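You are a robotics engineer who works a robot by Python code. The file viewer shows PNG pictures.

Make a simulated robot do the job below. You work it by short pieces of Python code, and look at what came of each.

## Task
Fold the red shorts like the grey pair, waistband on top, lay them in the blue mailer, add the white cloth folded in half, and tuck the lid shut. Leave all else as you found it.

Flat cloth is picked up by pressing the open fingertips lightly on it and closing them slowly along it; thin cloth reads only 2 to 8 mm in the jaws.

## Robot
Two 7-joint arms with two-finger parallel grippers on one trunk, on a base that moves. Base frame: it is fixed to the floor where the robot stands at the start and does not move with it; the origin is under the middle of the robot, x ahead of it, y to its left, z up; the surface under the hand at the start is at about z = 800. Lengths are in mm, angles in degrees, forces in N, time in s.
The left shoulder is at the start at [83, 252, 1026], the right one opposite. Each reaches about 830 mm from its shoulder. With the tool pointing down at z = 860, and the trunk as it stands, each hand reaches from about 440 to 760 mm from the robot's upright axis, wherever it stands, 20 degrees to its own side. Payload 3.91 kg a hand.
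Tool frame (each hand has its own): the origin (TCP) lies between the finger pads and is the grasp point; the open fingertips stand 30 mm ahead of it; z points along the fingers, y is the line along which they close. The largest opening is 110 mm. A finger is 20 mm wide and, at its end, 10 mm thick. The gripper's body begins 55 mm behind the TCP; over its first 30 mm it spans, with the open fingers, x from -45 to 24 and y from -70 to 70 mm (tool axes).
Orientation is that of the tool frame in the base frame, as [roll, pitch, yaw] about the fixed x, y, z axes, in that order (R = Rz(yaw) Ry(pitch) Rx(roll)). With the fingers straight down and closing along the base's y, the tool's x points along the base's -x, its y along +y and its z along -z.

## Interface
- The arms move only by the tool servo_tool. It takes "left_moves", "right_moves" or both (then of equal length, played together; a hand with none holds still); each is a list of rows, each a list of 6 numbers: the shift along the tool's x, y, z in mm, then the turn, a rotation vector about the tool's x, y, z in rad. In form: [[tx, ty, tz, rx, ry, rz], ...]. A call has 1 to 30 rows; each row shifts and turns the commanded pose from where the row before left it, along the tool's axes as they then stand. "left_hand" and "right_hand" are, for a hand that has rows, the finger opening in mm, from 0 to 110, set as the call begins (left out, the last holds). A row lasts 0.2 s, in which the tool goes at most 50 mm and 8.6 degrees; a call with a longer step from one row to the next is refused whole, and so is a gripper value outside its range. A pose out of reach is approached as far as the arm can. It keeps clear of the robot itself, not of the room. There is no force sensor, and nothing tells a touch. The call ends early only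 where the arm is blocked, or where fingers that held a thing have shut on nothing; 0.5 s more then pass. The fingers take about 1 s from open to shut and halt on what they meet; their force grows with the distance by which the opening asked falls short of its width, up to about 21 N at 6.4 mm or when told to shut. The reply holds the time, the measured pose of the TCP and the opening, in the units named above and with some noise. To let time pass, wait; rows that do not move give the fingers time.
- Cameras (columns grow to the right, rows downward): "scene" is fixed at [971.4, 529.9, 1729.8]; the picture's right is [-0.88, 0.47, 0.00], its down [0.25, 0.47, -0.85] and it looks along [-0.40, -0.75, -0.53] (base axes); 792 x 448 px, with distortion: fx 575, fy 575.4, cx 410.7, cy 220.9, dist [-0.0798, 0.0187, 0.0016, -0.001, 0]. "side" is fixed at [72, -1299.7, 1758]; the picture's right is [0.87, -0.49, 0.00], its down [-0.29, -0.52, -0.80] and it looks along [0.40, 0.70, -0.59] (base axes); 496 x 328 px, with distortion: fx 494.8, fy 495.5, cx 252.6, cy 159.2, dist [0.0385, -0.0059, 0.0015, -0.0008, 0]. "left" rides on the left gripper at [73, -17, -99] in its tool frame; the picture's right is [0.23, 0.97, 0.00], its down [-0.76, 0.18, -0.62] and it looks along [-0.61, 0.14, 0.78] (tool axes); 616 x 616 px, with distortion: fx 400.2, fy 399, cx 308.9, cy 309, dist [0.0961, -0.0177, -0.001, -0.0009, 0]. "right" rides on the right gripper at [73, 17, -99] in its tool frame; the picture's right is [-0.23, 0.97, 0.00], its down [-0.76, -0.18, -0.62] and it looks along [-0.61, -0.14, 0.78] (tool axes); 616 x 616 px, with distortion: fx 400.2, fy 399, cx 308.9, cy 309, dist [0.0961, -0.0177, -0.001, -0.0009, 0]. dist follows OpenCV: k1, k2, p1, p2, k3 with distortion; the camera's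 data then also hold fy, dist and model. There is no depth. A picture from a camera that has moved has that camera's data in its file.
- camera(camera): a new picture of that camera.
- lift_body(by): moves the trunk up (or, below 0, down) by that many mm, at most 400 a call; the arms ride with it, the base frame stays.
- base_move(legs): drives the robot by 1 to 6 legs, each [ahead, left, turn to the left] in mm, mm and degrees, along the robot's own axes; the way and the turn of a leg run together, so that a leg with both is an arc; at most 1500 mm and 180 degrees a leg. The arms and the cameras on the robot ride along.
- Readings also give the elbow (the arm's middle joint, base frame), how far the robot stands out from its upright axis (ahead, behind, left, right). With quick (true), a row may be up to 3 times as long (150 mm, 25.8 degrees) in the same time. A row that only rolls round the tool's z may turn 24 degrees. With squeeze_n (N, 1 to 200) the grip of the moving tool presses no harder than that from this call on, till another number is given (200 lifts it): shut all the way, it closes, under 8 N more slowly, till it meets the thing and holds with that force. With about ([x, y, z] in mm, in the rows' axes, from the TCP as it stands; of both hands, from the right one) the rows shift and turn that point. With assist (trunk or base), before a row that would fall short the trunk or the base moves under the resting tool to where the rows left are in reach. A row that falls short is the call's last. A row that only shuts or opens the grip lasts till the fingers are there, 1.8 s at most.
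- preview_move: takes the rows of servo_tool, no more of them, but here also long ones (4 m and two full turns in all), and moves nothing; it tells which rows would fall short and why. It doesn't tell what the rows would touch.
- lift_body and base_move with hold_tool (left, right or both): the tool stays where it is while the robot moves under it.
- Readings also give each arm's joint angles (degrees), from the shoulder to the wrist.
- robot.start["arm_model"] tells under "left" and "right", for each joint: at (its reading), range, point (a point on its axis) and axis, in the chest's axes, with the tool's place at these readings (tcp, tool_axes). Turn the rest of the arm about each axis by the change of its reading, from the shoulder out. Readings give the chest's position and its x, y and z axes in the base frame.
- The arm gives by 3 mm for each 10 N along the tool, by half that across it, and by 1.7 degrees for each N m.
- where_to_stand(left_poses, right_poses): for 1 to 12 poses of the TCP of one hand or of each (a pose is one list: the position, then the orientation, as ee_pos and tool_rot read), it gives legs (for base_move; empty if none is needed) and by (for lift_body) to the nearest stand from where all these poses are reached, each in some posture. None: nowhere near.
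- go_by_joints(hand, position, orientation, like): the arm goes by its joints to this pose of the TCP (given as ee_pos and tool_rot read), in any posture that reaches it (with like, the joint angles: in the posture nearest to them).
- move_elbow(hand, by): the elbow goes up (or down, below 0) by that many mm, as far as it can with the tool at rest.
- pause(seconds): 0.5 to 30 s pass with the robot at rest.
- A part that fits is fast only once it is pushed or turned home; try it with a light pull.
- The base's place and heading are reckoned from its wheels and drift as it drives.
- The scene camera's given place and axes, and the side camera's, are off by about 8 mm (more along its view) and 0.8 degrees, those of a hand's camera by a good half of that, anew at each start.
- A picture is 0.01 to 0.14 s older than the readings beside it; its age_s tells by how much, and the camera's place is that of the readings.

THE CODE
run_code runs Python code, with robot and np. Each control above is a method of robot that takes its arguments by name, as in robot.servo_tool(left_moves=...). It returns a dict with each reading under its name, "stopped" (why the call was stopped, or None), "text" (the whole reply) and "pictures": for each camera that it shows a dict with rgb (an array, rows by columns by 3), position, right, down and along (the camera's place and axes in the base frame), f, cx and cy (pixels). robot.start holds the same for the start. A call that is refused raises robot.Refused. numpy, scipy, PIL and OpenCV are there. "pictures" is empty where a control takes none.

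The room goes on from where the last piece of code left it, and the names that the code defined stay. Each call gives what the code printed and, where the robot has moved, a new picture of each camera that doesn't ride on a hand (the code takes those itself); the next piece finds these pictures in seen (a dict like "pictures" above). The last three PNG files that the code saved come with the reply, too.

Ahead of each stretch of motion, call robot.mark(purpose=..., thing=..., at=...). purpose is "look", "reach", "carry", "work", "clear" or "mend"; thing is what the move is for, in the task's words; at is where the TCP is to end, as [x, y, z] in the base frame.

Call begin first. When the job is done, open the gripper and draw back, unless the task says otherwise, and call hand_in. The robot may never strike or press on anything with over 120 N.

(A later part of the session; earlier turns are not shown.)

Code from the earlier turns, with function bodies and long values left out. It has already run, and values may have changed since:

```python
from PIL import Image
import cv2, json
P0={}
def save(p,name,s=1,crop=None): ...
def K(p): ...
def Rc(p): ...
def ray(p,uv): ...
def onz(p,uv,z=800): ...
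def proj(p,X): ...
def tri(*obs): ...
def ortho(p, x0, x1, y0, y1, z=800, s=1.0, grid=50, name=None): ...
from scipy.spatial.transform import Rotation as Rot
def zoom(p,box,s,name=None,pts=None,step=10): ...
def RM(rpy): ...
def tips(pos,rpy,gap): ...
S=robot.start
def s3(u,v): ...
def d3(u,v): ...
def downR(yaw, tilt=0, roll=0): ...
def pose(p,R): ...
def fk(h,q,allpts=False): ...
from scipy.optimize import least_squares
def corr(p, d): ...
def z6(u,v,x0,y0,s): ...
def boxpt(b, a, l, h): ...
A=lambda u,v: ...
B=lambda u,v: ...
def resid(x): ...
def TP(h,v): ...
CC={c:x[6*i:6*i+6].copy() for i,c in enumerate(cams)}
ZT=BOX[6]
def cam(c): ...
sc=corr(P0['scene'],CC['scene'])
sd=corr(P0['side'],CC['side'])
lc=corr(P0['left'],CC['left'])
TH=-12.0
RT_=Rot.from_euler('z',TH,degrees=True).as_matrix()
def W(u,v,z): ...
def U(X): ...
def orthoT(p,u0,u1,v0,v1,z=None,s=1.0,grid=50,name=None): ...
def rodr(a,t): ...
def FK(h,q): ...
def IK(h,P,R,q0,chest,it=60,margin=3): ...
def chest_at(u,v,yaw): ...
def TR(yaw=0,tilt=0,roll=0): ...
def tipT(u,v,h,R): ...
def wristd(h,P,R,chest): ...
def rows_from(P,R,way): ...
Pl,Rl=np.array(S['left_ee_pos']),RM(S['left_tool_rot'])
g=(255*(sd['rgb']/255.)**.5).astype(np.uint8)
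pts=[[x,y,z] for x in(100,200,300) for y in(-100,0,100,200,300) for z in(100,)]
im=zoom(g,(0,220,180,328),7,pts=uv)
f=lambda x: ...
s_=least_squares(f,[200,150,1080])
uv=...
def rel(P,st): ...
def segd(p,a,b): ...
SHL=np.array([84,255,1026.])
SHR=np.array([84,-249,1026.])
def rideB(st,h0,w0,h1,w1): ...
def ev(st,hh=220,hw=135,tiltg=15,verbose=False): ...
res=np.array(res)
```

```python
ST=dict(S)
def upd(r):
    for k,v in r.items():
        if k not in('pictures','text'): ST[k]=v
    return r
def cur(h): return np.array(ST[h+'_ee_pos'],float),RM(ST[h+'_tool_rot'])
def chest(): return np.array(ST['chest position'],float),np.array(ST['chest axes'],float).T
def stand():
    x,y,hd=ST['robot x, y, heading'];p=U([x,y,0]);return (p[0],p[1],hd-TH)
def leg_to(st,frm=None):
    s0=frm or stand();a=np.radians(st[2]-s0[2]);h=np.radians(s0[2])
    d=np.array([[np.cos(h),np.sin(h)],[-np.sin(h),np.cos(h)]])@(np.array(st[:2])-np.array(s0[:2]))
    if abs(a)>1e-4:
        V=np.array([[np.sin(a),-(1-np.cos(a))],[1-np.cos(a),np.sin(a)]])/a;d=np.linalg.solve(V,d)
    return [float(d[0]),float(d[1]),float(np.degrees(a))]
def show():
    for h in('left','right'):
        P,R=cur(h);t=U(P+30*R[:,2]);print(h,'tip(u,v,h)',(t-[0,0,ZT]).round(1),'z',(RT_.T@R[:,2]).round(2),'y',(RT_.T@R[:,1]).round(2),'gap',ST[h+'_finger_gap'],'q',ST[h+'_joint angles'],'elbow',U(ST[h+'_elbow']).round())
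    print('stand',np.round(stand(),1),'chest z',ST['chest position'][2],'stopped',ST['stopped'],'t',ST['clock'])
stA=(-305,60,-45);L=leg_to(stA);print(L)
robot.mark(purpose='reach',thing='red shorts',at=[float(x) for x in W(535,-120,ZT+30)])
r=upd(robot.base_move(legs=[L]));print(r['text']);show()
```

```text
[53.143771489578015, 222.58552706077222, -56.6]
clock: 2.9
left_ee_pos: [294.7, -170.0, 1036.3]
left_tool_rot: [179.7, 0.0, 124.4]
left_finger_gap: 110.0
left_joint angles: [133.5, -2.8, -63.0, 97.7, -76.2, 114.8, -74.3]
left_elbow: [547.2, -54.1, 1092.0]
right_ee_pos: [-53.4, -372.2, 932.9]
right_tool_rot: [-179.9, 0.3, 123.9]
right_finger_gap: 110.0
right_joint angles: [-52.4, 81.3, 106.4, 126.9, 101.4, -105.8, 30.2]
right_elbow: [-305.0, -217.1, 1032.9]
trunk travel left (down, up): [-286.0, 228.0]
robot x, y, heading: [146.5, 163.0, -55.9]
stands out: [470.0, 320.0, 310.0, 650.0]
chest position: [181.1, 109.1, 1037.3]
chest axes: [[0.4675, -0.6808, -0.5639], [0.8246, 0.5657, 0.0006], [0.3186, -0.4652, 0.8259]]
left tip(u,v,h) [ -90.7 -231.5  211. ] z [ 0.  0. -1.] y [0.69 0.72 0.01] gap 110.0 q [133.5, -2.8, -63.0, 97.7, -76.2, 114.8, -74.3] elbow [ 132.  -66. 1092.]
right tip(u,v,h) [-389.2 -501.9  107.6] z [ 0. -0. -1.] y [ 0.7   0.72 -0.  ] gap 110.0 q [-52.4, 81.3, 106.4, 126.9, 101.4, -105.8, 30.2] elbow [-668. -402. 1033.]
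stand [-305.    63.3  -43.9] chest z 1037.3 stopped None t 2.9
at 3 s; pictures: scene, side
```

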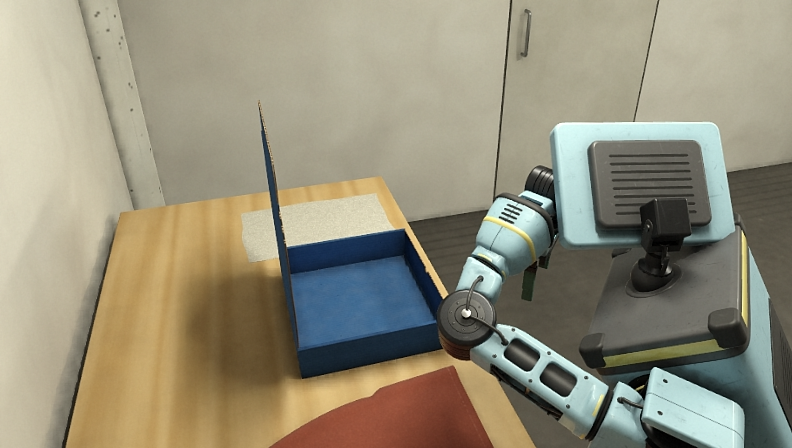

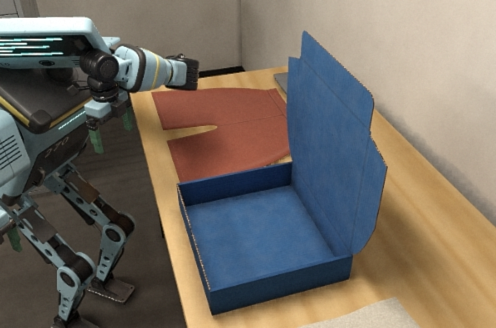

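```python
from scipy.interpolate import CubicSpline, PchipInterpolator
from scipy.spatial.transform import Slerp
def dense(start,way,smooth=True):
    Ps=np.array([start[0]]+[w[0] for w in way]);Rs=Rot.from_matrix(np.array([start[1]]+[w[1] for w in way]))
    d=np.maximum(np.linalg.norm(np.diff(Ps,axis=0),axis=1),np.degrees((Rs[:-1].inv()*Rs[1:]).magnitude())*50/8.6)+1e-3
    s=np.r_[0,np.cumsum(d)];f=PchipInterpolator(s,Ps) if smooth and len(s)>2 else (lambda t:np.stack([np.interp(t,s,Ps[:,i]) for i in range(3)],-1))
    return s,f,Slerp(s,Rs)
def sample(start,way,n,ease=True,smooth=True,sync=None):
    s,f,sl=dense(start,way,smooth);t=np.arange(1,n+1)/n
    if ease and n>=4:
        w=np.ones(n);w[0]=w[-1]=.45
        if n>=8: w[1]=w[-2]=.8
        t=np.cumsum(w)/w.sum()
    x=t*s[-1] if sync is None else np.interp(t,sync,s)
    x=np.clip(x,0,s[-1]);return list(zip(f(x),sl(x).as_matrix()))
def plan(left=None,right=None,step=42,n=None,ease=True,smooth=True,sync=False,start=None):
    ways={h:w for h,w in(('left',left),('right',right)) if w}
    st={h:(start or {}).get(h) or cur(h) for h in ways}
    ss={h:dense(st[h],w)[0] for h,w in ways.items()};sy=None
    if sync:
        d=np.max([np.diff(s) for s in ss.values()],0);sy=np.r_[0,np.cumsum(d)]/d.sum()
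    n0=n or max(1,int(np.ceil(max(s[-1] for s in ss.values())/step)))
    for n in range(n0,200):
        rows={h:rows_from(*st[h],sample(st[h],w,n,ease,smooth,sy)) for h,w in ways.items()}
        if all(np.linalg.norm(r[:3])<=min(49.5,step*1.18) and np.degrees(np.linalg.norm(r[3:]))<=8.5 for rs in rows.values() for r in rs): break
    return {h+'_moves':r for h,r in rows.items()}
def prev(**k):
    p=plan(**k);print(len(list(p.values())[0]),'rows:',robot.preview_move(**{a:b[:30] for a,b in p.items()})['text']);return p
def go(lh=None,rh=None,sq=None,quiet=False,**k):
    p=plan(**k);n=len(list(p.values())[0])
    for i in range(0,n,30):
        a={x:y[i:i+30] for x,y in p.items()}
        if lh is not None: a['left_hand']=lh
        if rh is not None: a['right_hand']=rh
        if sq is not None: a['squeeze_n']=sq
        r=upd(robot.servo_tool(**a))
        if r['stopped']: break
    if not quiet: show()
    return r
def TP_(u,v,h,R): return (tipT(u,v,h,R),R)
def camat(h,P,R):
    p0=corr(P0[h],CC[h]);Pa,Ra=np.array(S[h+'_ee_pos']),RM(S[h+'_tool_rot']);M=R@Ra.T;q=dict(p0)
    q['position']=P+M@(p0['position']-Pa)
    for k in('right','down','along'): q[k]=M@p0[k]
    return q
look=TP_(440,90,270,TR(0,25))
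print(proj(camat('left',*look),[W(u,v,ZT) for u,v in[(585,70),(585,390),(830,70),(830,390),(557,-136)]]))
look=TP_(450,130,260,TR(5,35))
print(proj(camat('left',*look),[W(u,v,ZT) for u,v in[(585,70),(585,390),(830,70),(830,390),(557,-136)]]))
prev(left=[TP_(180,-40,250,TR(-15,15)),look],right=[TP_(-120,-330,150,TR(-20)),TP_(50,-215,140,TR(0))]);
```

```text
[[284.21  97.26]
 [584.9  168.95]
 [260.79 244.41]
 [457.13 283.6 ]
 [ 31.96  -9.78]]
[[ 233.03   -0.65]
 [ 562.94  119.82]
 [ 218.4   175.62]
 [ 424.1   232.  ]
 [-118.04 -195.77]]
16 rows: left hand would fall short: row 1, 2, 3, 4, 5, 6, 7, 8, 9 (row 1: the arm would meet the robot's body; short by 20.0 mm and 2.0 degrees; another posture of the arm reaches the last pose; with assist the robot looks for a place from which the rows are in reach)
right hand would fall short: row 11, 12, 13, 14, 15, 16 (row 11: the arm would meet the other arm; short by 15.0 mm and 1.0 degrees; the last pose is in reach with the trunk moved by 50.0 mm; with assist the robot looks for a place from which the rows are in reach)
at 3 s; pictures: scene, side
```

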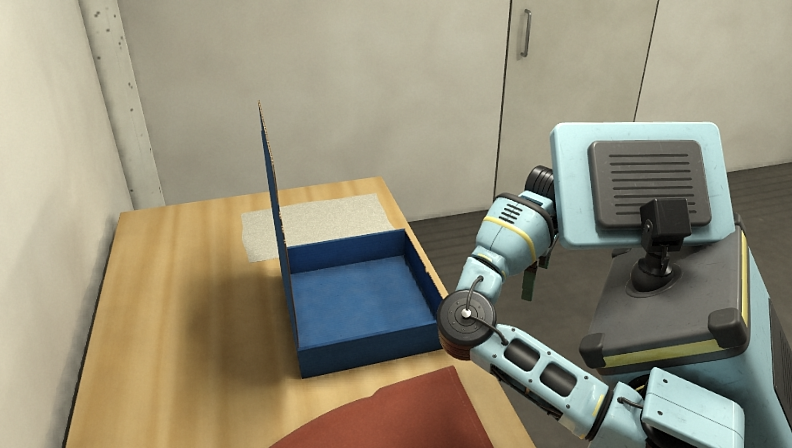

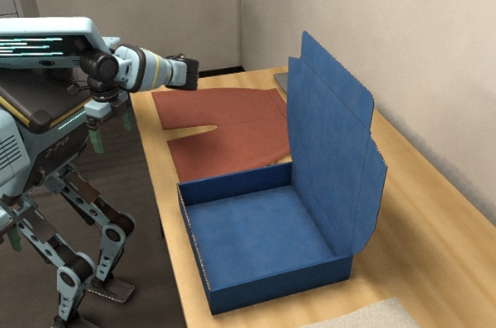

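```python
look=TP_(450,110,250,TR(0,29))
print(proj(camat('left',*look),[W(u,v,ZT) for u,v in[(585,70),(585,390),(830,70),(830,390),(557,-136)]]))
for mid in [[TP_(20,-240,180,TR(-44,0)),TP_(220,-100,200,TR(-25,10))],[TP_(40,-220,170,TR(-40,5)),TP_(250,-60,210,TR(-20,15))],[TP_(200,-120,190,TR(-30,10))]]:
    prev(left=mid+[look],right=[TP_(-150,-340,140,TR(-20)),TP_(40,-225,140,TR(0))]);
```

```text
[[264.67  70.47]
 [592.37 151.43]
 [249.51 227.05]
 [454.55 269.07]
 [-24.6  -55.43]]
16 rows: right hand would fall short: row 12, 13, 14, 15, 16 (row 12: joint 2 at its end (1 is at the shoulder); short by 28.0 mm and 3.0 degrees; the last pose is in reach with the trunk moved by 50.0 mm; with assist the robot looks for a place from which the rows are in reach)
16 rows: right hand would fall short: row 12, 13, 14, 15, 16 (row 12: joint 2 at its end (1 is at the shoulder); short by 28.0 mm and 3.0 degrees; the last pose is in reach with the trunk moved by 50.0 mm; with assist the robot looks for a place from which the rows are in reach)
16 rows: left hand would fall short: row 1, 2, 3, 4, 5, 6, 7, 8, 9, 10, 11 (row 1: the arm would meet the robot's body; short by 21.0 mm and 1.0 degrees; another posture of the arm reaches the last pose; with assist the robot looks for a place from which the rows are in reach)
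right hand would fall short: row 10, 11, 13, 14, 15, 16 (row 10: the arm would meet the other arm; short by 16.0 mm and 1.0 degrees; the last pose is in reach with the trunk moved by 50.0 mm; with assist the robot looks for a place from which the rows are in reach)
at 3 s; pictures: scene, side
```

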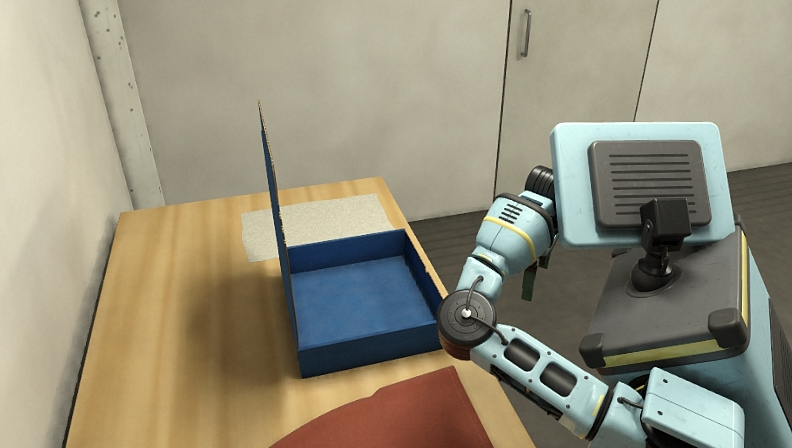

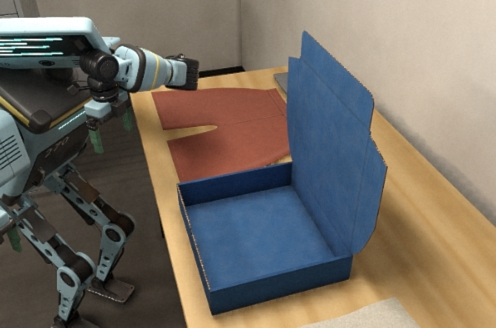

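```python
robot.mark(purpose='look',thing='grey pair, on the way to the red shorts',at=[float(x) for x in look[0]])
go(left=[TP_(40,-220,170,TR(-40,5)),TP_(250,-60,210,TR(-20,15)),look],lh=50)
L1=cam('left');save(L1,'a.png',2);orthoT(L1,480,900,-100,480,s=2,name='b.png',z=ZT+10);
```

```text
left tip(u,v,h) [450.4 110.4 249.9] z [ 0.48 -0.   -0.88] y [ 0.  1. -0.] gap 49.9 q [146.6, 74.3, -79.9, 95.3, -107.5, 107.0, -123.7] elbow [ 219.  342. 1077.]
right tip(u,v,h) [-388.9 -501.4  107.9] z [ 0. -0. -1.] y [ 0.7   0.72 -0.  ] gap 110.0 q [-52.5, 81.2, 106.3, 126.9, 101.3, -105.6, 30.1] elbow [-668. -401. 1034.]
stand [-304.9   63.5  -44. ] chest z 1038.0 stopped None t 6.6
at 7 s; pictures: scene, side, a.png, b.png
```

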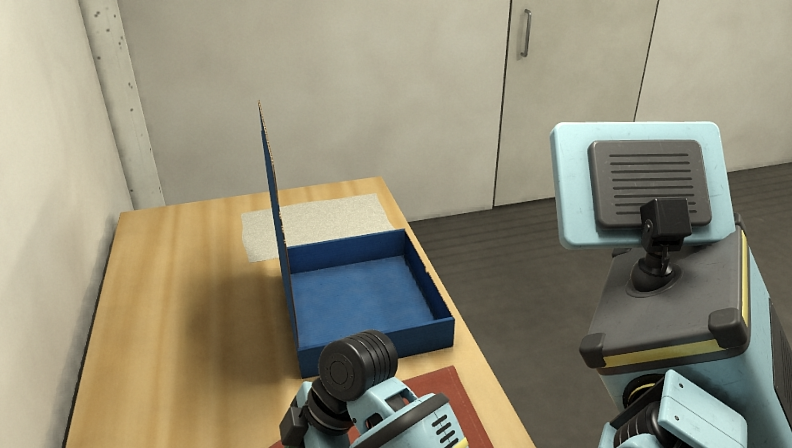

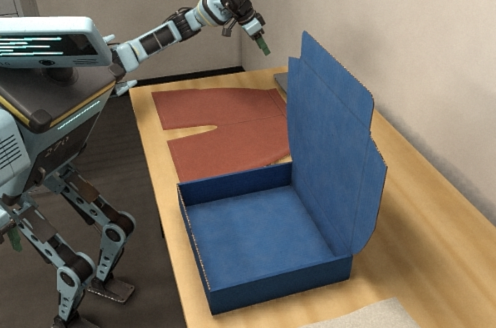

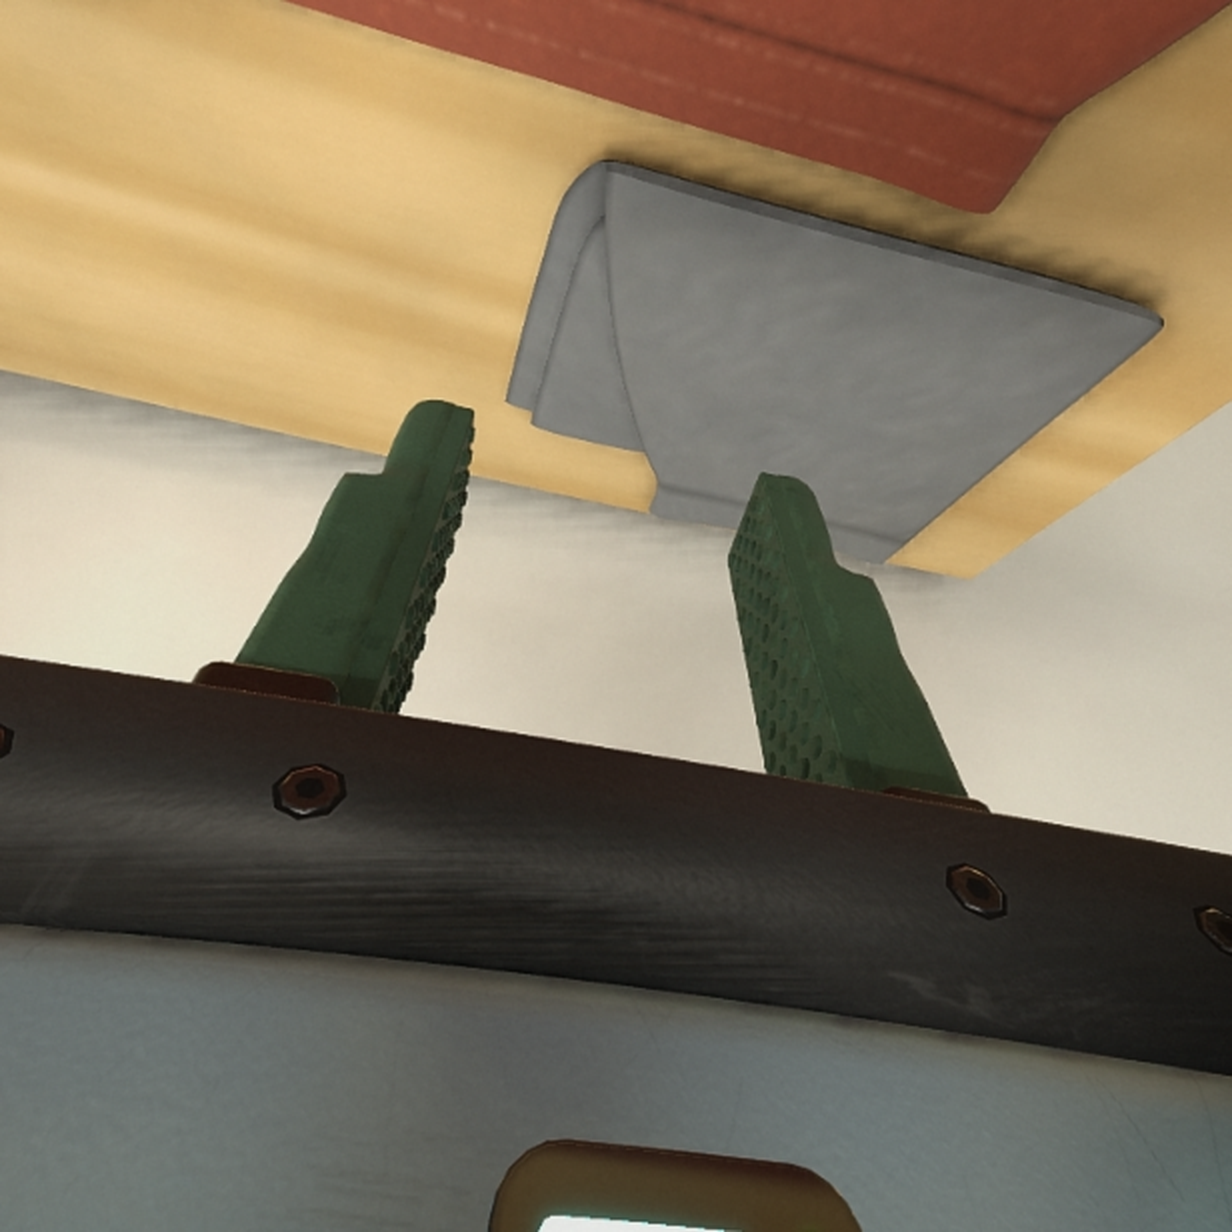

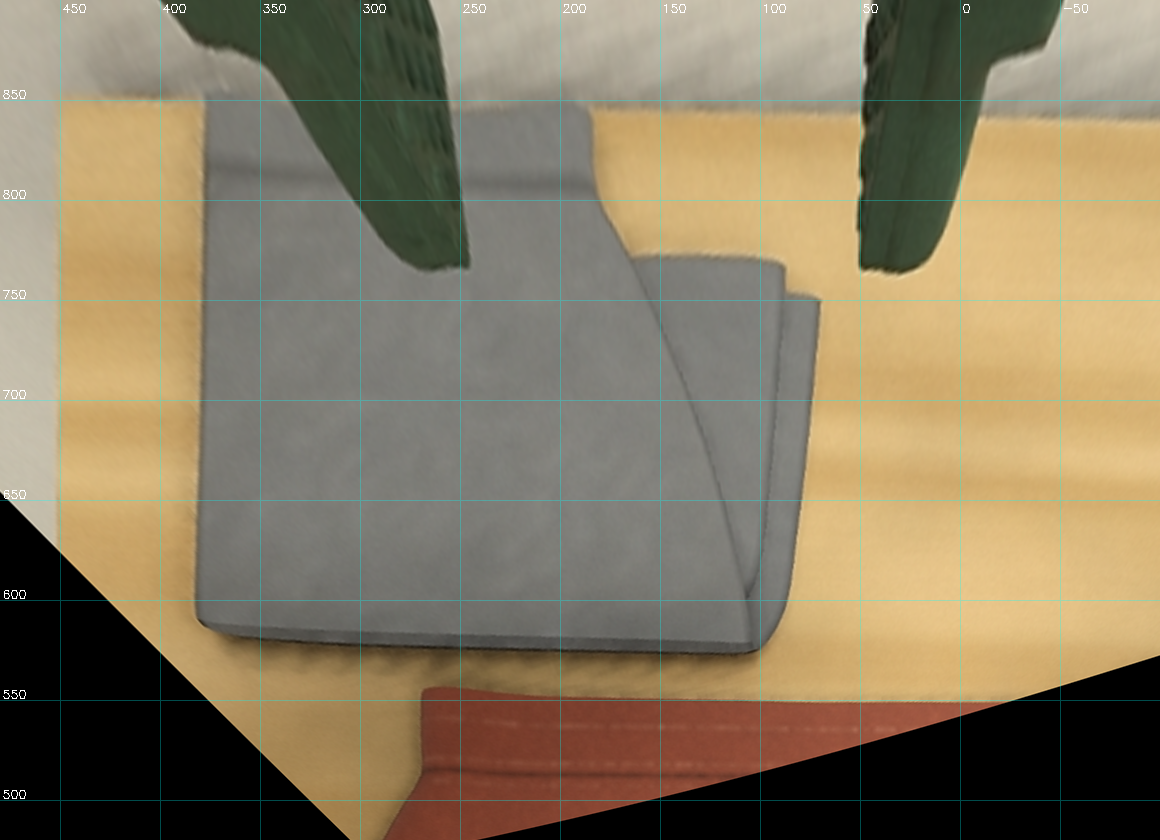

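```python
def jpath(h,q0,q1,n=10):
    c,C=chest()
    for t in np.linspace(0,1,n+1):
        p,r,pts,ax=FK(h,(1-t)*np.array(q0)+t*np.array(q1));P=C@p+c;R=C@r
        print(' tip',(U(P+30*R[:,2])-[0,0,ZT]).round(),'z',(RT_.T@R[:,2]).round(2),'elb',(U(C@pts[3]+c)-[0,0,ZT]).round())
hovR=TP_(85,-215,130,TR(0))
for seed in([110,30,-65,70,104,-100,10],[90,40,-45,70,60,-100,10],[80,50,-45,70,60,-100,10]):
    q,e,pts=IK('right',*hovR,seed,chest());print(q,e,U(pts[3]));
    q2,e,pts=IK('right',*TP_(95,-232,0,TR(0)),q,chest());print('  grasp',q2,e,U(pts[3]))
    q3,e,pts=IK('right',*TP_(95,-144,220,TR(0)),q2,chest());print('  apex',q3,e,U(pts[3]))
q,e,pts=IK('right',*hovR,[100,35,-55,70,85,-100,10],chest());qR=q;print(q)
jpath('right',ST['right_joint angles'],q)
```

```text
[ 128.94   -0.17  -74.9    82.38   92.75 -105.53   39.97] 0.08189476517688744 [-160.94 -381.94 1061.56]
  grasp [117.67   2.04 -83.75  83.    82.66 -95.14  36.69] 0.22739265220979024 [-168.6  -391.2   991.58]
  apex [ 138.84  -12.07  -68.53   70.45   98.01 -111.72   43.19] 0.09203337319711324 [-132.46 -316.63 1117.71]
[ 123.47   -2.    -67.96   82.4    86.07 -111.75   39.92] 0.13822506065893664 [-153.85 -375.61 1033.32]
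  grasp [ 112.14    1.09  -76.82   83.     76.1  -101.07   35.56] 0.22755954522263425 [-168.51 -384.53  963.33]
  apex [ 138.58  -12.17  -68.16   70.45   97.62 -112.     43.23] 0.11080223739579251 [-131.98 -316.45 1116.44]
[ 124.18   -1.73  -68.86   82.37   86.95 -110.93   39.95] 0.05568341444539802 [-154.76 -376.67 1036.99]
  grasp [ 112.85    1.25  -77.71   83.     76.96 -100.31   35.75] 0.22798312150894165 [-168.55 -385.64  966.93]
  apex [ 138.58  -12.17  -68.17   70.45   97.63 -112.     43.23] 0.10512930395501031 [-131.98 -316.44 1116.44]
[ 123.31   -2.09  -67.74   82.36   85.85 -111.94   39.88]
 tip [-389. -502.  108.] z [ 0.   -0.01 -1.  ] elb [-668. -401.  239.]
 tip [-433. -517.   90.] z [ 0.08  0.05 -1.  ] elb [-693. -368.  206.]
 tip [-451. -518.   50.] z [ 0.21  0.14 -0.97] elb [-699. -343.  151.]
 tip [-428. -510.   -0.] z [ 0.37  0.25 -0.89] elb [-678. -332.   85.]
 tip [-359. -495.  -42.] z [ 0.49  0.39 -0.78] elb [-626. -338.   23.]
 tip [-257. -470.  -55.] z [ 0.53  0.54 -0.66] elb [-549. -357.  -18.]
 tip [-144. -429.  -33.] z [ 0.47  0.66 -0.59] elb [-454. -383.  -28.]
 tip [ -46. -371.   14.] z [ 0.32  0.72 -0.62] elb [-356. -406.   -1.]
 tip [  22. -303.   65.] z [ 0.15  0.64 -0.75] elb [-267. -417.   59.]
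 tip [  62. -245.  103.] z [ 0.03  0.4  -0.92] elb [-197. -407.  144.]
 tip [  85. -215.  130.] z [ 0.  0. -1.] elb [-154. -375.  237.]
at 7 s; pictures: none, as the robot has not moved
```

```python
for (u,v,h,yw) in[(-200,-430,160,-25),(-130,-380,170,-15),(-60,-300,170,-5)]:
    q,e,pts=IK('right',*TP_(u,v,h,TR(yw)),[125,40,-72,110,100,-106,30],chest());print(u,v,h,q,e)
    jpath('right',ST['right_joint angles'],q,6)
```

```text
-200 -430 160 [ 129.48   60.14  -67.65  120.89  106.88 -111.36   45.9 ] 0.006295353363473276
 tip [-389. -502.  108.] z [ 0.   -0.01 -1.  ] elb [-668. -401.  239.]
 tip [-389. -495.   94.] z [ 0.09  0.07 -0.99] elb [-673. -394.  203.]
 tip [-360. -483.   79.] z [ 0.19  0.17 -0.97] elb [-655. -403.  161.]
 tip [-309. -467.   78.] z [ 0.24  0.25 -0.94] elb [-614. -430.  133.]
 tip [-253. -447.   95.] z [ 0.21  0.27 -0.94] elb [-559. -465.  138.]
 tip [-214. -430.  124.] z [ 0.12  0.19 -0.97] elb [-506. -495.  183.]
 tip [-200. -430.  160.] z [-0.  0. -1.] elb [-475. -504.  260.]
-130 -380 170 [ 131.28   44.91  -68.95  116.22  106.8  -110.71   46.75] 0.002007641033256393
 tip [-389. -502.  108.] z [ 0.   -0.01 -1.  ] elb [-668. -401.  239.]
 tip [-399. -497.   89.] z [ 0.12  0.09 -0.99] elb [-680. -384.  194.]
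 tip [-363. -483.   66.] z [ 0.26  0.21 -0.94] elb [-659. -390.  135.]
 tip [-289. -460.   63.] z [ 0.34  0.34 -0.88] elb [-599. -422.   92.]
 tip [-208. -425.   89.] z [ 0.29  0.4  -0.87] elb [-516. -467.   98.]
 tip [-151. -390.  129.] z [ 0.15  0.3  -0.94] elb [-436. -502.  163.]
 tip [-130. -380.  170.] z [-0.  0. -1.] elb [-387. -505.  273.]
-60 -300 170 [ 132.46   27.43  -70.86  110.71  105.58 -108.47   48.49] 0.0151749955597607
 tip [-389. -502.  108.] z [ 0.   -0.01 -1.  ] elb [-668. -401.  239.]
 tip [-410. -499.   83.] z [ 0.15  0.1  -0.98] elb [-687. -372.  185.]
 tip [-365. -483.   47.] z [ 0.35  0.26 -0.9 ] elb [-660. -373.  105.]
 tip [-262. -451.   44.] z [ 0.44  0.44 -0.78] elb [-577. -408.   49.]
 tip [-153. -394.   86.] z [ 0.35  0.55 -0.76] elb [-462. -458.   58.]
 tip [ -85. -327.  137.] z [ 0.16  0.42 -0.89] elb [-353. -491.  145.]
 tip [ -60. -300.  170.] z [ 0. -0. -1.] elb [-290. -478.  285.]
at 7 s; pictures: none, as the robot has not moved
```

```python
wp=TP_(-130,-380,150,TR(-15))
q,e,pts=IK('right',*wp,[125,44,-70,115,103,-106,45],chest());print(q,e)
robot.mark(purpose='reach',thing='red shorts, hem corner',at=[float(x) for x in tipT(95,-232,0,TR(0))])
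pp=pose(*wp)
r=upd(robot.go_by_joints(hand='right',position=pp[:3],orientation=pp[3:],like=[float(x) for x in q]));show()
hovL=TP_(515,-100,90,TR(-10,16));hovR=TP_(90,-215,100,TR(0))
prev(left=[hovL],right=[TP_(-10,-270,150,TR(-5)),hovR]);
```

```text
[ 128.4    45.54  -69.03  117.94  104.39 -109.51   46.85] 0.005186554682979159
left tip(u,v,h) [450.2 110.9 249.8] z [ 0.48 -0.   -0.88] y [ 0.  1. -0.] gap 49.9 q [148.4, 74.4, -81.9, 95.3, -107.1, 106.6, -123.6] elbow [ 219.  343. 1078.]
right tip(u,v,h) [-130.1 -379.4  149.6] z [ 0. -0. -1.] y [ 0.26  0.97 -0.  ] gap 110.0 q [128.4, 45.5, -68.9, 118.1, 104.4, -109.6, 47.0] elbow [-389. -507. 1055.]
stand [-304.9   63.5  -44. ] chest z 1037.2 stopped None t 14.1
8 rows: every row is in reach
at 14 s; pictures: scene, side
```

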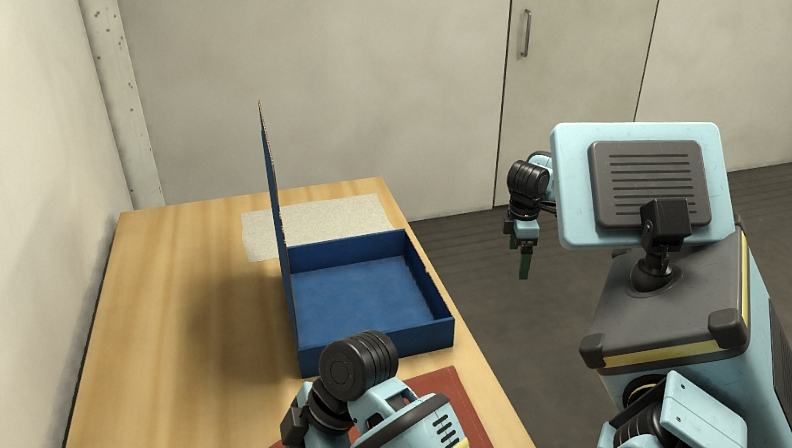

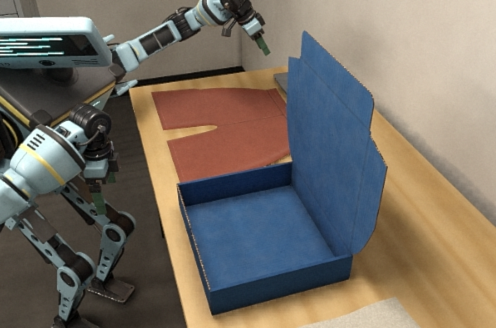

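```python
robot.mark(purpose='reach',thing='red shorts, waist and hem corners',at=[float(x) for x in hovR[0]])
go(left=[hovL],right=[TP_(-10,-270,150,TR(-5)),hovR],lh=50,rh=50)
L2=cam('left');R2=cam('right')
Image.fromarray(np.hstack([L2['rgb'],R2['rgb']])).resize((1848,924),Image.LANCZOS).save('a.png')
a=orthoT(L2,420,620,-220,20,s=3,grid=20);b=orthoT(R2,0,200,-340,-100,s=3,grid=20)
Image.fromarray(np.hstack([a,b])).save('b.png')
```

```text
left tip(u,v,h) [ 516.9 -100.7   89.8] z [ 0.27 -0.05 -0.96] y [ 0.17  0.99 -0.  ] gap 49.9 q [129.9, 40.0, -87.3, 50.7, -101.8, 86.1, -135.9] elbow [ 255.  140. 1056.]
right tip(u,v,h) [  90.1 -215.5  100.3] z [ 0.  0. -1.] y [0. 1. 0.] gap 49.7 q [134.3, 1.0, -87.0, 82.7, 99.7, -94.4, 38.8] elbow [-168. -384. 1087.]
stand [-304.9   63.5  -44. ] chest z 1038.6 stopped None t 16.1
at 16 s; pictures: scene, side, a.png, b.png
```

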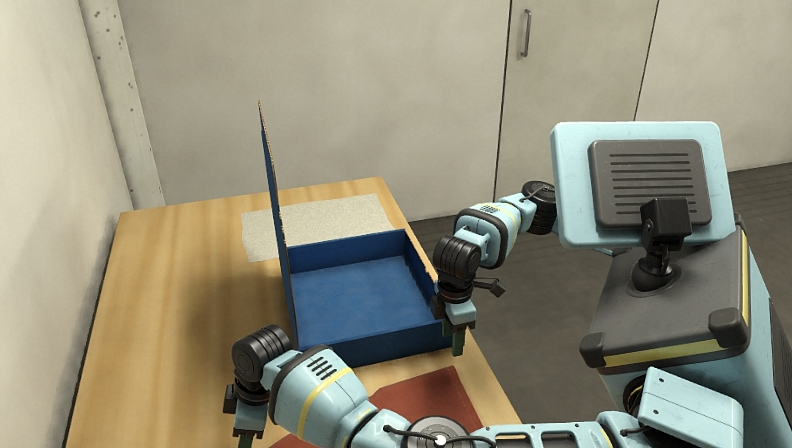

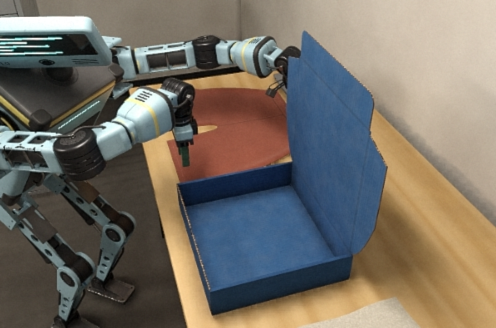

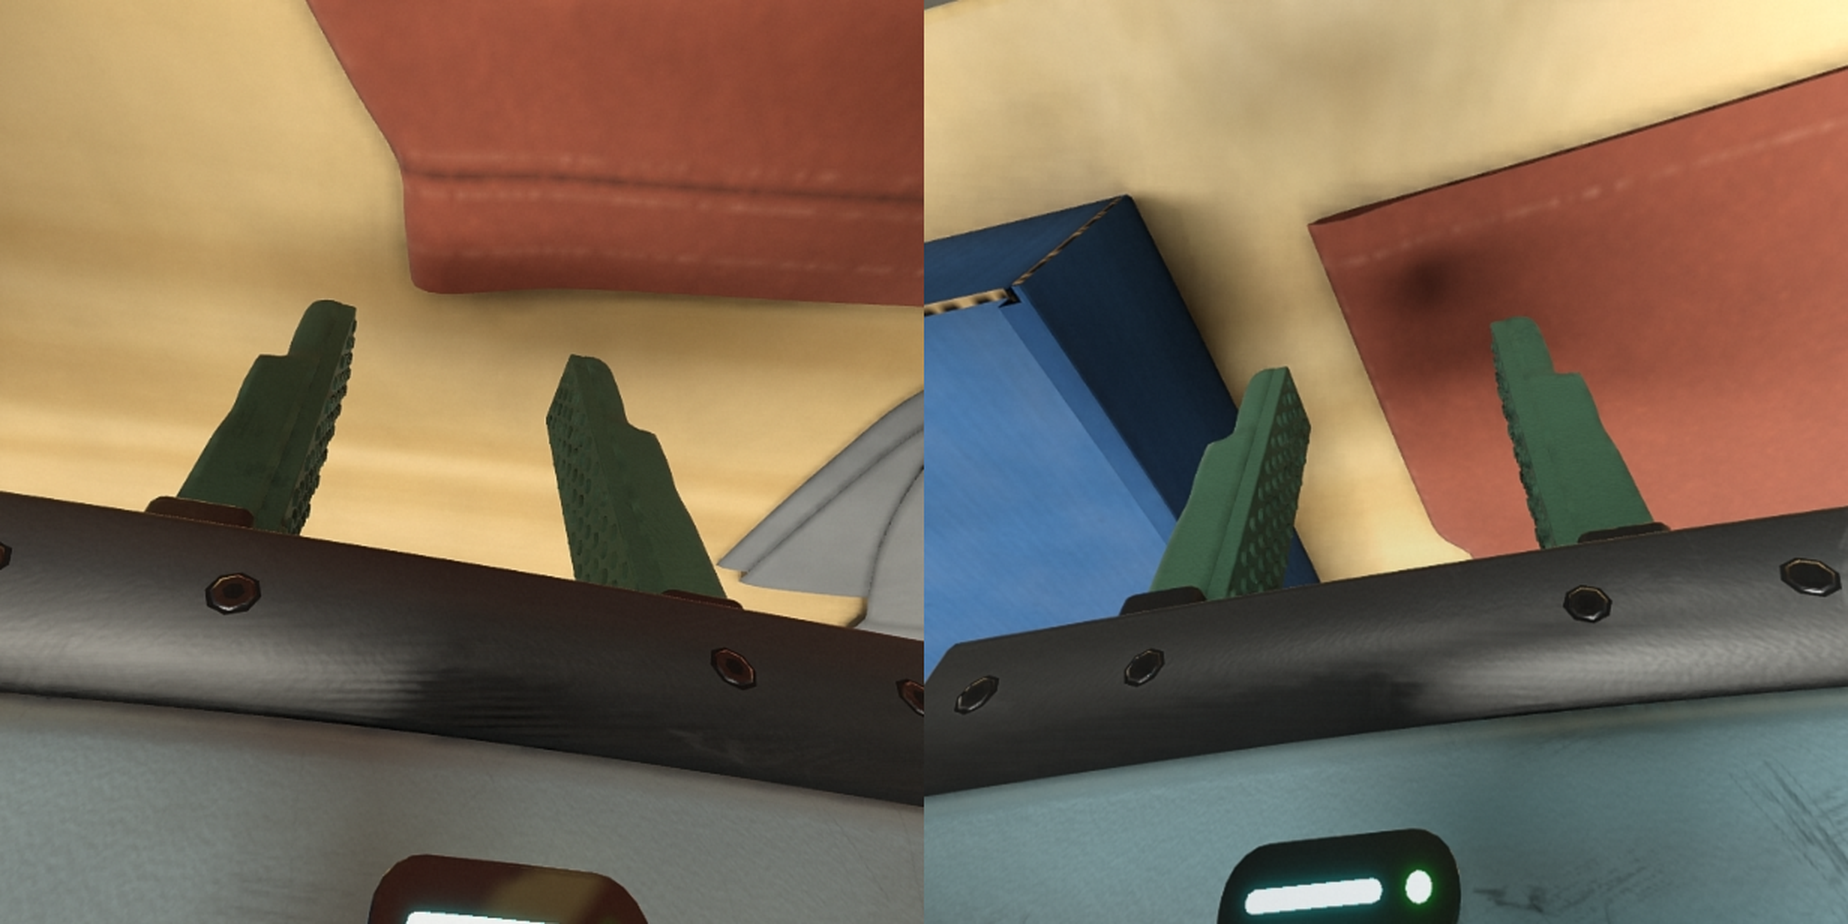

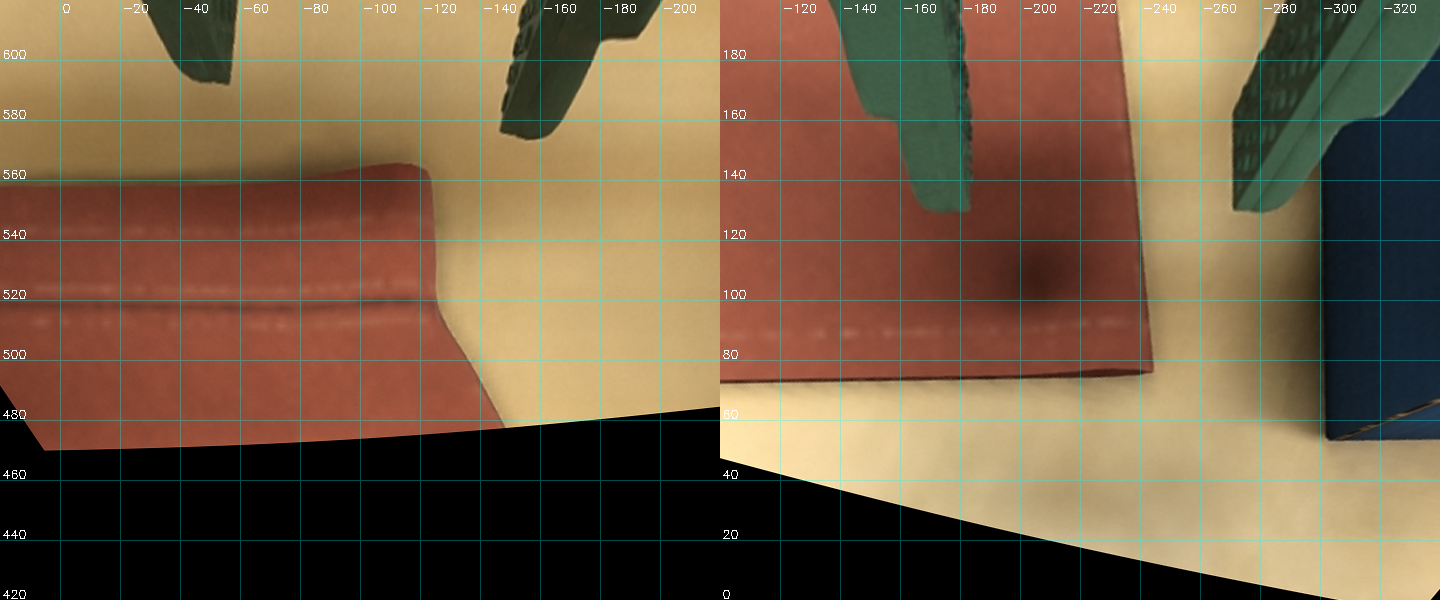

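```python
def toA(p,stB,stA=None):
    # pose meant for stand stB, expressed as if the robot stayed at stA
    stA=stA or stand();M=Rot.from_euler('z',stA[2]-stB[2],degrees=True).as_matrix()
    return (W(stA[0],stA[1],0)+M@(p[0]-W(stB[0],stB[1],0)),M@p[1])
vc=72
gL=TP_(540,-106,2,TR(-5,10,3));gR=TP_(92,-224,0,TR(0,0,3))
print('tool y',RT_.T@gR[1][:,1])
hh,hw=205,112;lh_=np.sqrt(274**2-hh**2);lw_=np.sqrt(154**2-hw**2)
aL=TP_(540,vc-lw_,hw,TR(3,12,-10));aR=TP_(92,vc-lh_,hh,TR(8,0,-5))
stB=rideB(stand(),np.array([92,vc-lh_]),np.array([540,vc-lw_]),np.array([92,vc+lh_]),np.array([540,vc+lw_]));print(stB,leg_to(stB))
for rl,rr in[(-35,-25),(-35,-10),(-35,0)]:
    eL=TP_(540,vc+148,15,TR(-5,12,rl));eR=TP_(92,vc+268,15,TR(-3,0,rr))
    print(RT_.T@eL[1][:,2])
    prev(left=[gL,aL,toA(eL,stB)],right=[gR,aR,toA(eR,stB)],sync=True)
```

```text
tool y [0.   1.   0.05]
(np.float64(-225.37743694474705), np.float64(548.4295689453651), np.float64(-63.28158644819295)) [-345.0213442305387, 353.1635409661142, -19.281586448192947]
[ 0.12 -0.59 -0.8 ]
18 rows: left hand would fall short: row 4 (row 4: the arm is stretched; short by 6.0 mm and 1.0 degrees; another posture of the arm reaches the last pose; with assist the robot looks for a place from which the rows are in reach)
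right hand would fall short: row 10, 11, 12, 13, 14, 15, 16, 17, 18 (row 10: the arm would meet the robot's body; short by 10.0 mm and 0.0 degrees; no clear posture reaches the last pose from here; it does with the base 0.0 mm ahead and 100.0 to the left; it does with the tool turned by [23.0, -18.0, 9.0] degrees about the base axes; with assist the robot looks for a place from which the rows are in reach)
[ 0.12 -0.59 -0.8 ]
18 rows: left hand would fall short: row 4 (row 4: the arm is stretched; short by 6.0 mm and 1.0 degrees; another posture of the arm reaches the last pose; with assist the robot looks for a place from which the rows are in reach)
right hand would fall short: row 10, 11, 12, 13, 14, 15, 16, 17, 18 (row 10: the arm would meet the robot's body; short by 11.0 mm and 1.0 degrees; no clear posture reaches the last pose from here; it does with the base 0.0 mm ahead and 100.0 to the left; it does with the tool turned by [11.0, -10.0, 2.0] degrees about the base axes; with assist the robot looks for a place from which the rows are in reach)
[ 0.12 -0.59 -0.8 ]
18 rows: left hand would fall short: row 4 (row 4: the arm is stretched; short by 6.0 mm and 1.0 degrees; another posture of the arm reaches the last pose; with assist the robot looks for a place from which the rows are in reach)
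right hand would fall short: row 10, 11, 12, 13, 14, 15, 16, 17, 18 (row 10: the arm would meet the robot's body; short by 12.0 mm and 1.0 degrees; the last pose is in reach with the trunk moved by 100.0 mm; with assist the robot looks for a place from which the rows are in reach)
at 16 s; pictures: scene, side
```

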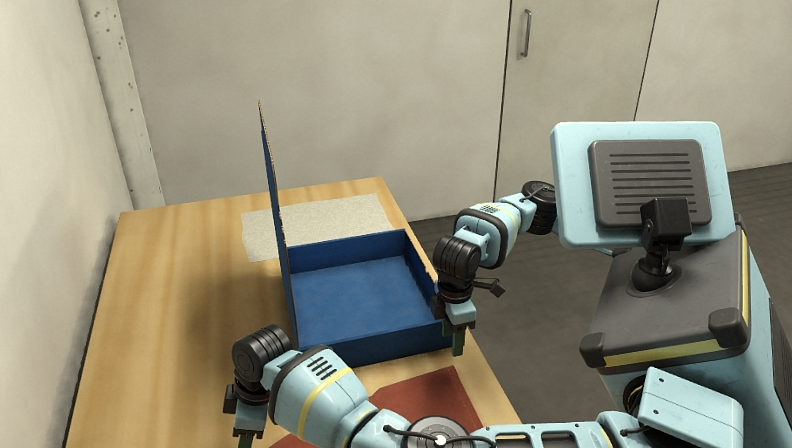

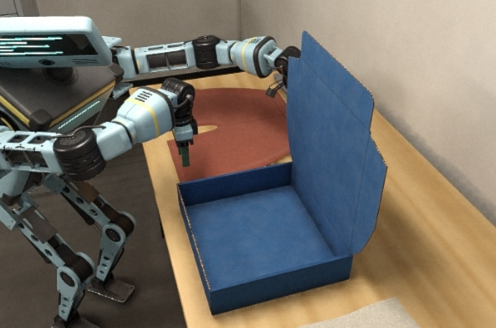

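```python
def ok(**k):
    p=plan(**k);t=robot.preview_move(**{a:b[:30] for a,b in p.items()})['text'];return t
import re
def short(t): 
    return 'OK' if t.startswith('every') else ' / '.join(re.findall(r'(\w+) hand would',t)[i][0]+':'+m for i,m in enumerate(re.findall(r'\(row \d+: ([^;]*; short by [\d.]+)',t)))
for h in(15,110,205):
    for v in(-200,-170,-140,-110,-80):
        e=TP_(92,v,h,TR(8,0,0));print(h,v,rel(e[0],stand()).round(),short(ok(right=[gR,e])))
for t in(10,12,14,16):
    print(t,short(ok(left=[TP_(540,-106,0,TR(-5,t,3))])),short(ok(left=[TP_(540,-106,0,TR(-10,t,3))])))
```

```text
15 -200 [469.  86. 840.] OK
15 -170 [448. 108. 840.] OK
15 -140 [427. 129. 840.] OK
15 -110 [406. 151. 840.] OK
15 -80 [385. 172. 840.] OK
110 -200 [469.  86. 935.] OK
110 -170 [448. 108. 935.] OK
110 -140 [427. 129. 935.] OK
110 -110 [406. 151. 935.] OK
110 -80 [385. 172. 935.] r:the arm would meet the robot's body; short by 4.0
205 -200 [ 469.   86. 1030.] OK
205 -170 [ 448.  108. 1030.] OK
205 -140 [ 427.  129. 1030.] OK
205 -110 [ 406.  151. 1030.] r:the arm would meet the robot's body; short by 9.0
205 -80 [ 385.  172. 1030.] r:the arm would meet the robot's body; short by 6.0
10 l:the arm is stretched; short by 11.0 l:the arm is stretched; short by 7.0
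12 OK OK
14 OK OK
16 OK OK
at 16 s; pictures: scene, side
```

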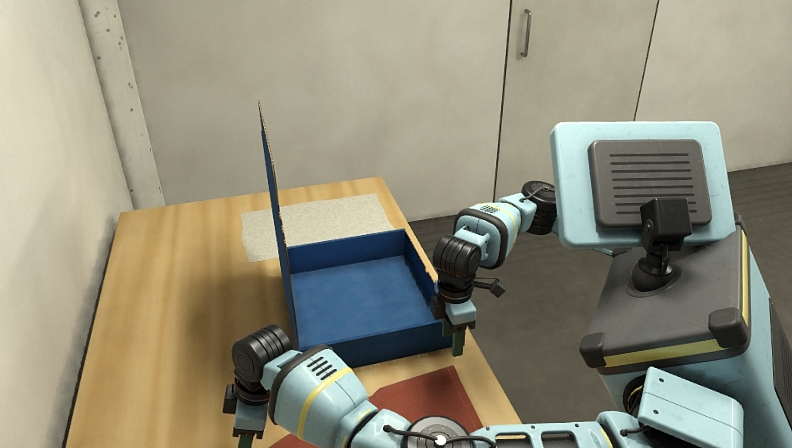

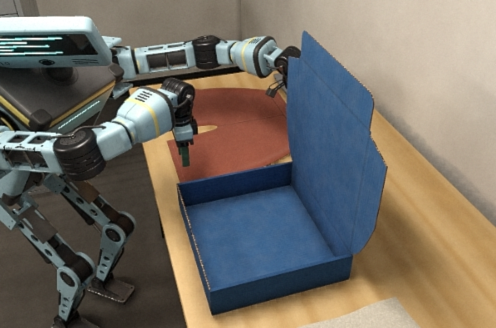

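```python
sdn=corr(seen['side'],CC['side'])
print('foot',[rel(onz(sdn,uv,20),stand()).round() for uv in[(135,287),(122,302),(90,283)]])
RgL=TR(-7,14,3);RgR=TR(0,0,3)
robot.mark(purpose='reach',thing='red shorts, waist and hem corners',at=[float(x) for x in tipT(92,-224,0,RgR)])
go(left=[TP_(538,-106,40,RgL),TP_(538,-106,12,RgL)],right=[TP_(92,-224,40,RgR),TP_(92,-224,9,RgR)],lh=46,rh=46,step=30)
L3=cam('left');R3=cam('right')
def two(a,b,name='a.png',crop=(0,0,616,420),s=1.5):
    im=np.hstack([a['rgb'][crop[1]:crop[3],crop[0]:crop[2]],b['rgb'][crop[1]:crop[3],crop[0]:crop[2]]])
    Image.fromarray(im).resize((int(im.shape[1]*s),int(im.shape[0]*s)),Image.LANCZOS).save(name)
two(L3,R3)
def UT(X): return (U(X)-[0,0,ZT]).round(1)
```

```text
foot [array([101., 148.,  20.]), array([100.,  61.,  20.]), array([-89.,  80.,  20.])]
left tip(u,v,h) [ 538.5 -105.    12.3] z [ 0.25  0.03 -0.97] y [0.11 0.99 0.05] gap 46.0 q [123.5, 29.6, -88.5, 29.9, -102.4, 80.7, -141.9] elbow [ 242.   80. 1022.]
right tip(u,v,h) [  92.3 -224.2    9.4] z [-0.    0.05 -1.  ] y [0.   1.   0.05] gap 45.8 q [125.9, 3.0, -92.1, 83.5, 94.3, -86.4, 36.8] elbow [-171. -397. 1034.]
stand [-304.9   63.5  -44. ] chest z 1037.1 stopped None t 17.4
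at 17 s; pictures: scene, side, a.png
```

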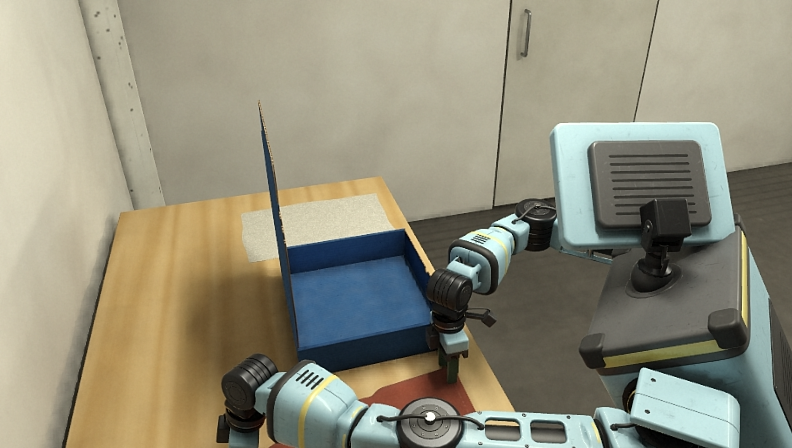

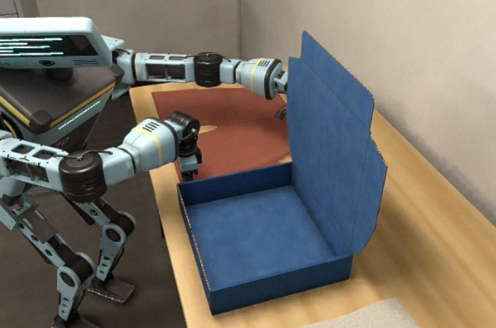

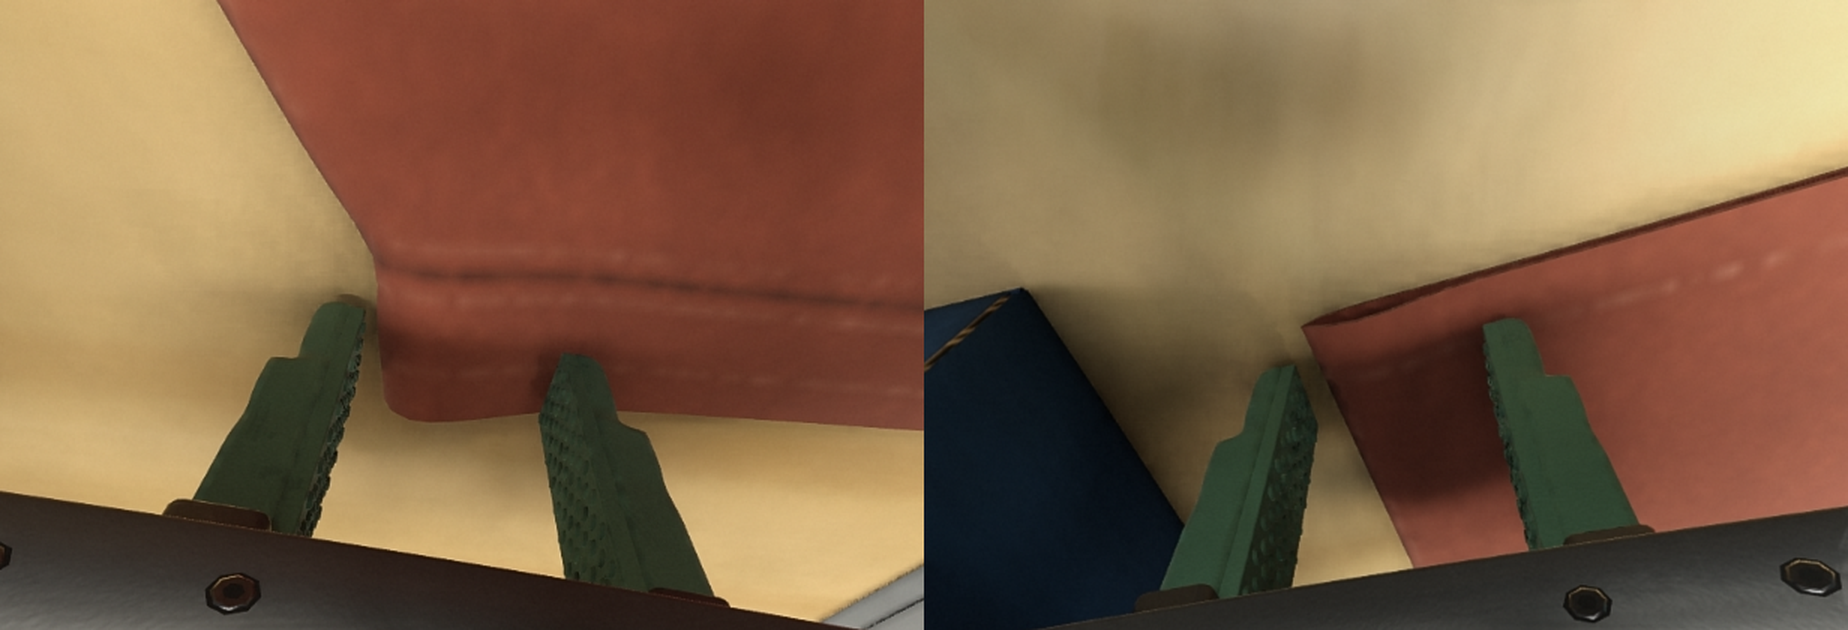

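```python
def px(u,v,off=0,s=1.5): return ((u-off)/s-.5,v/s-.5)
def triU(*o):
    X,res=tri(*o);return UT(X),res
print('box corner',triU((R2,px(1128,195,924)),(R3,px(1024,289,924))))
print('hem corner',triU((R2,px(1308,224,924)),(R3,px(1301,325,924))))
print('band notch',triU((L2,px(403,168)),(L3,px(374,256))))
zoom(L3,(180,150,440,300),5,'a.png');zoom(R3,(200,160,460,310),5,'b.png')
for n,a,b in[('hem out bottom',(506,403),(719,566)),('hem2',(532,425),(742,581))]:
    print(n,triU((L1,px(*a,0,2)),(L2,px(*b))))
print('grey waist/hem meet',triU((L1,px(649,513,0,2)),(L2,px(853,627))))
```

```text
box corner (array([  54.3, -304.9,   -1.9]), array([0.2, 0.2]))
hem corner (array([  75.3, -243.9,    4.5]), array([0., 0.]))
band notch (array([ 521.8, -126.4,   -3.5]), array([0.4, 0.4]))
hem out bottom (array([758.8,  69.2,   6.2]), array([1.7, 1.7]))
hem2 (array([771. ,  87.6,   9.3]), array([1.5, 1.5]))
grey waist/hem meet (array([829.6, 184. ,  14. ]), array([4.9, 4.9]))
at 17 s; pictures: a.png, b.png
```

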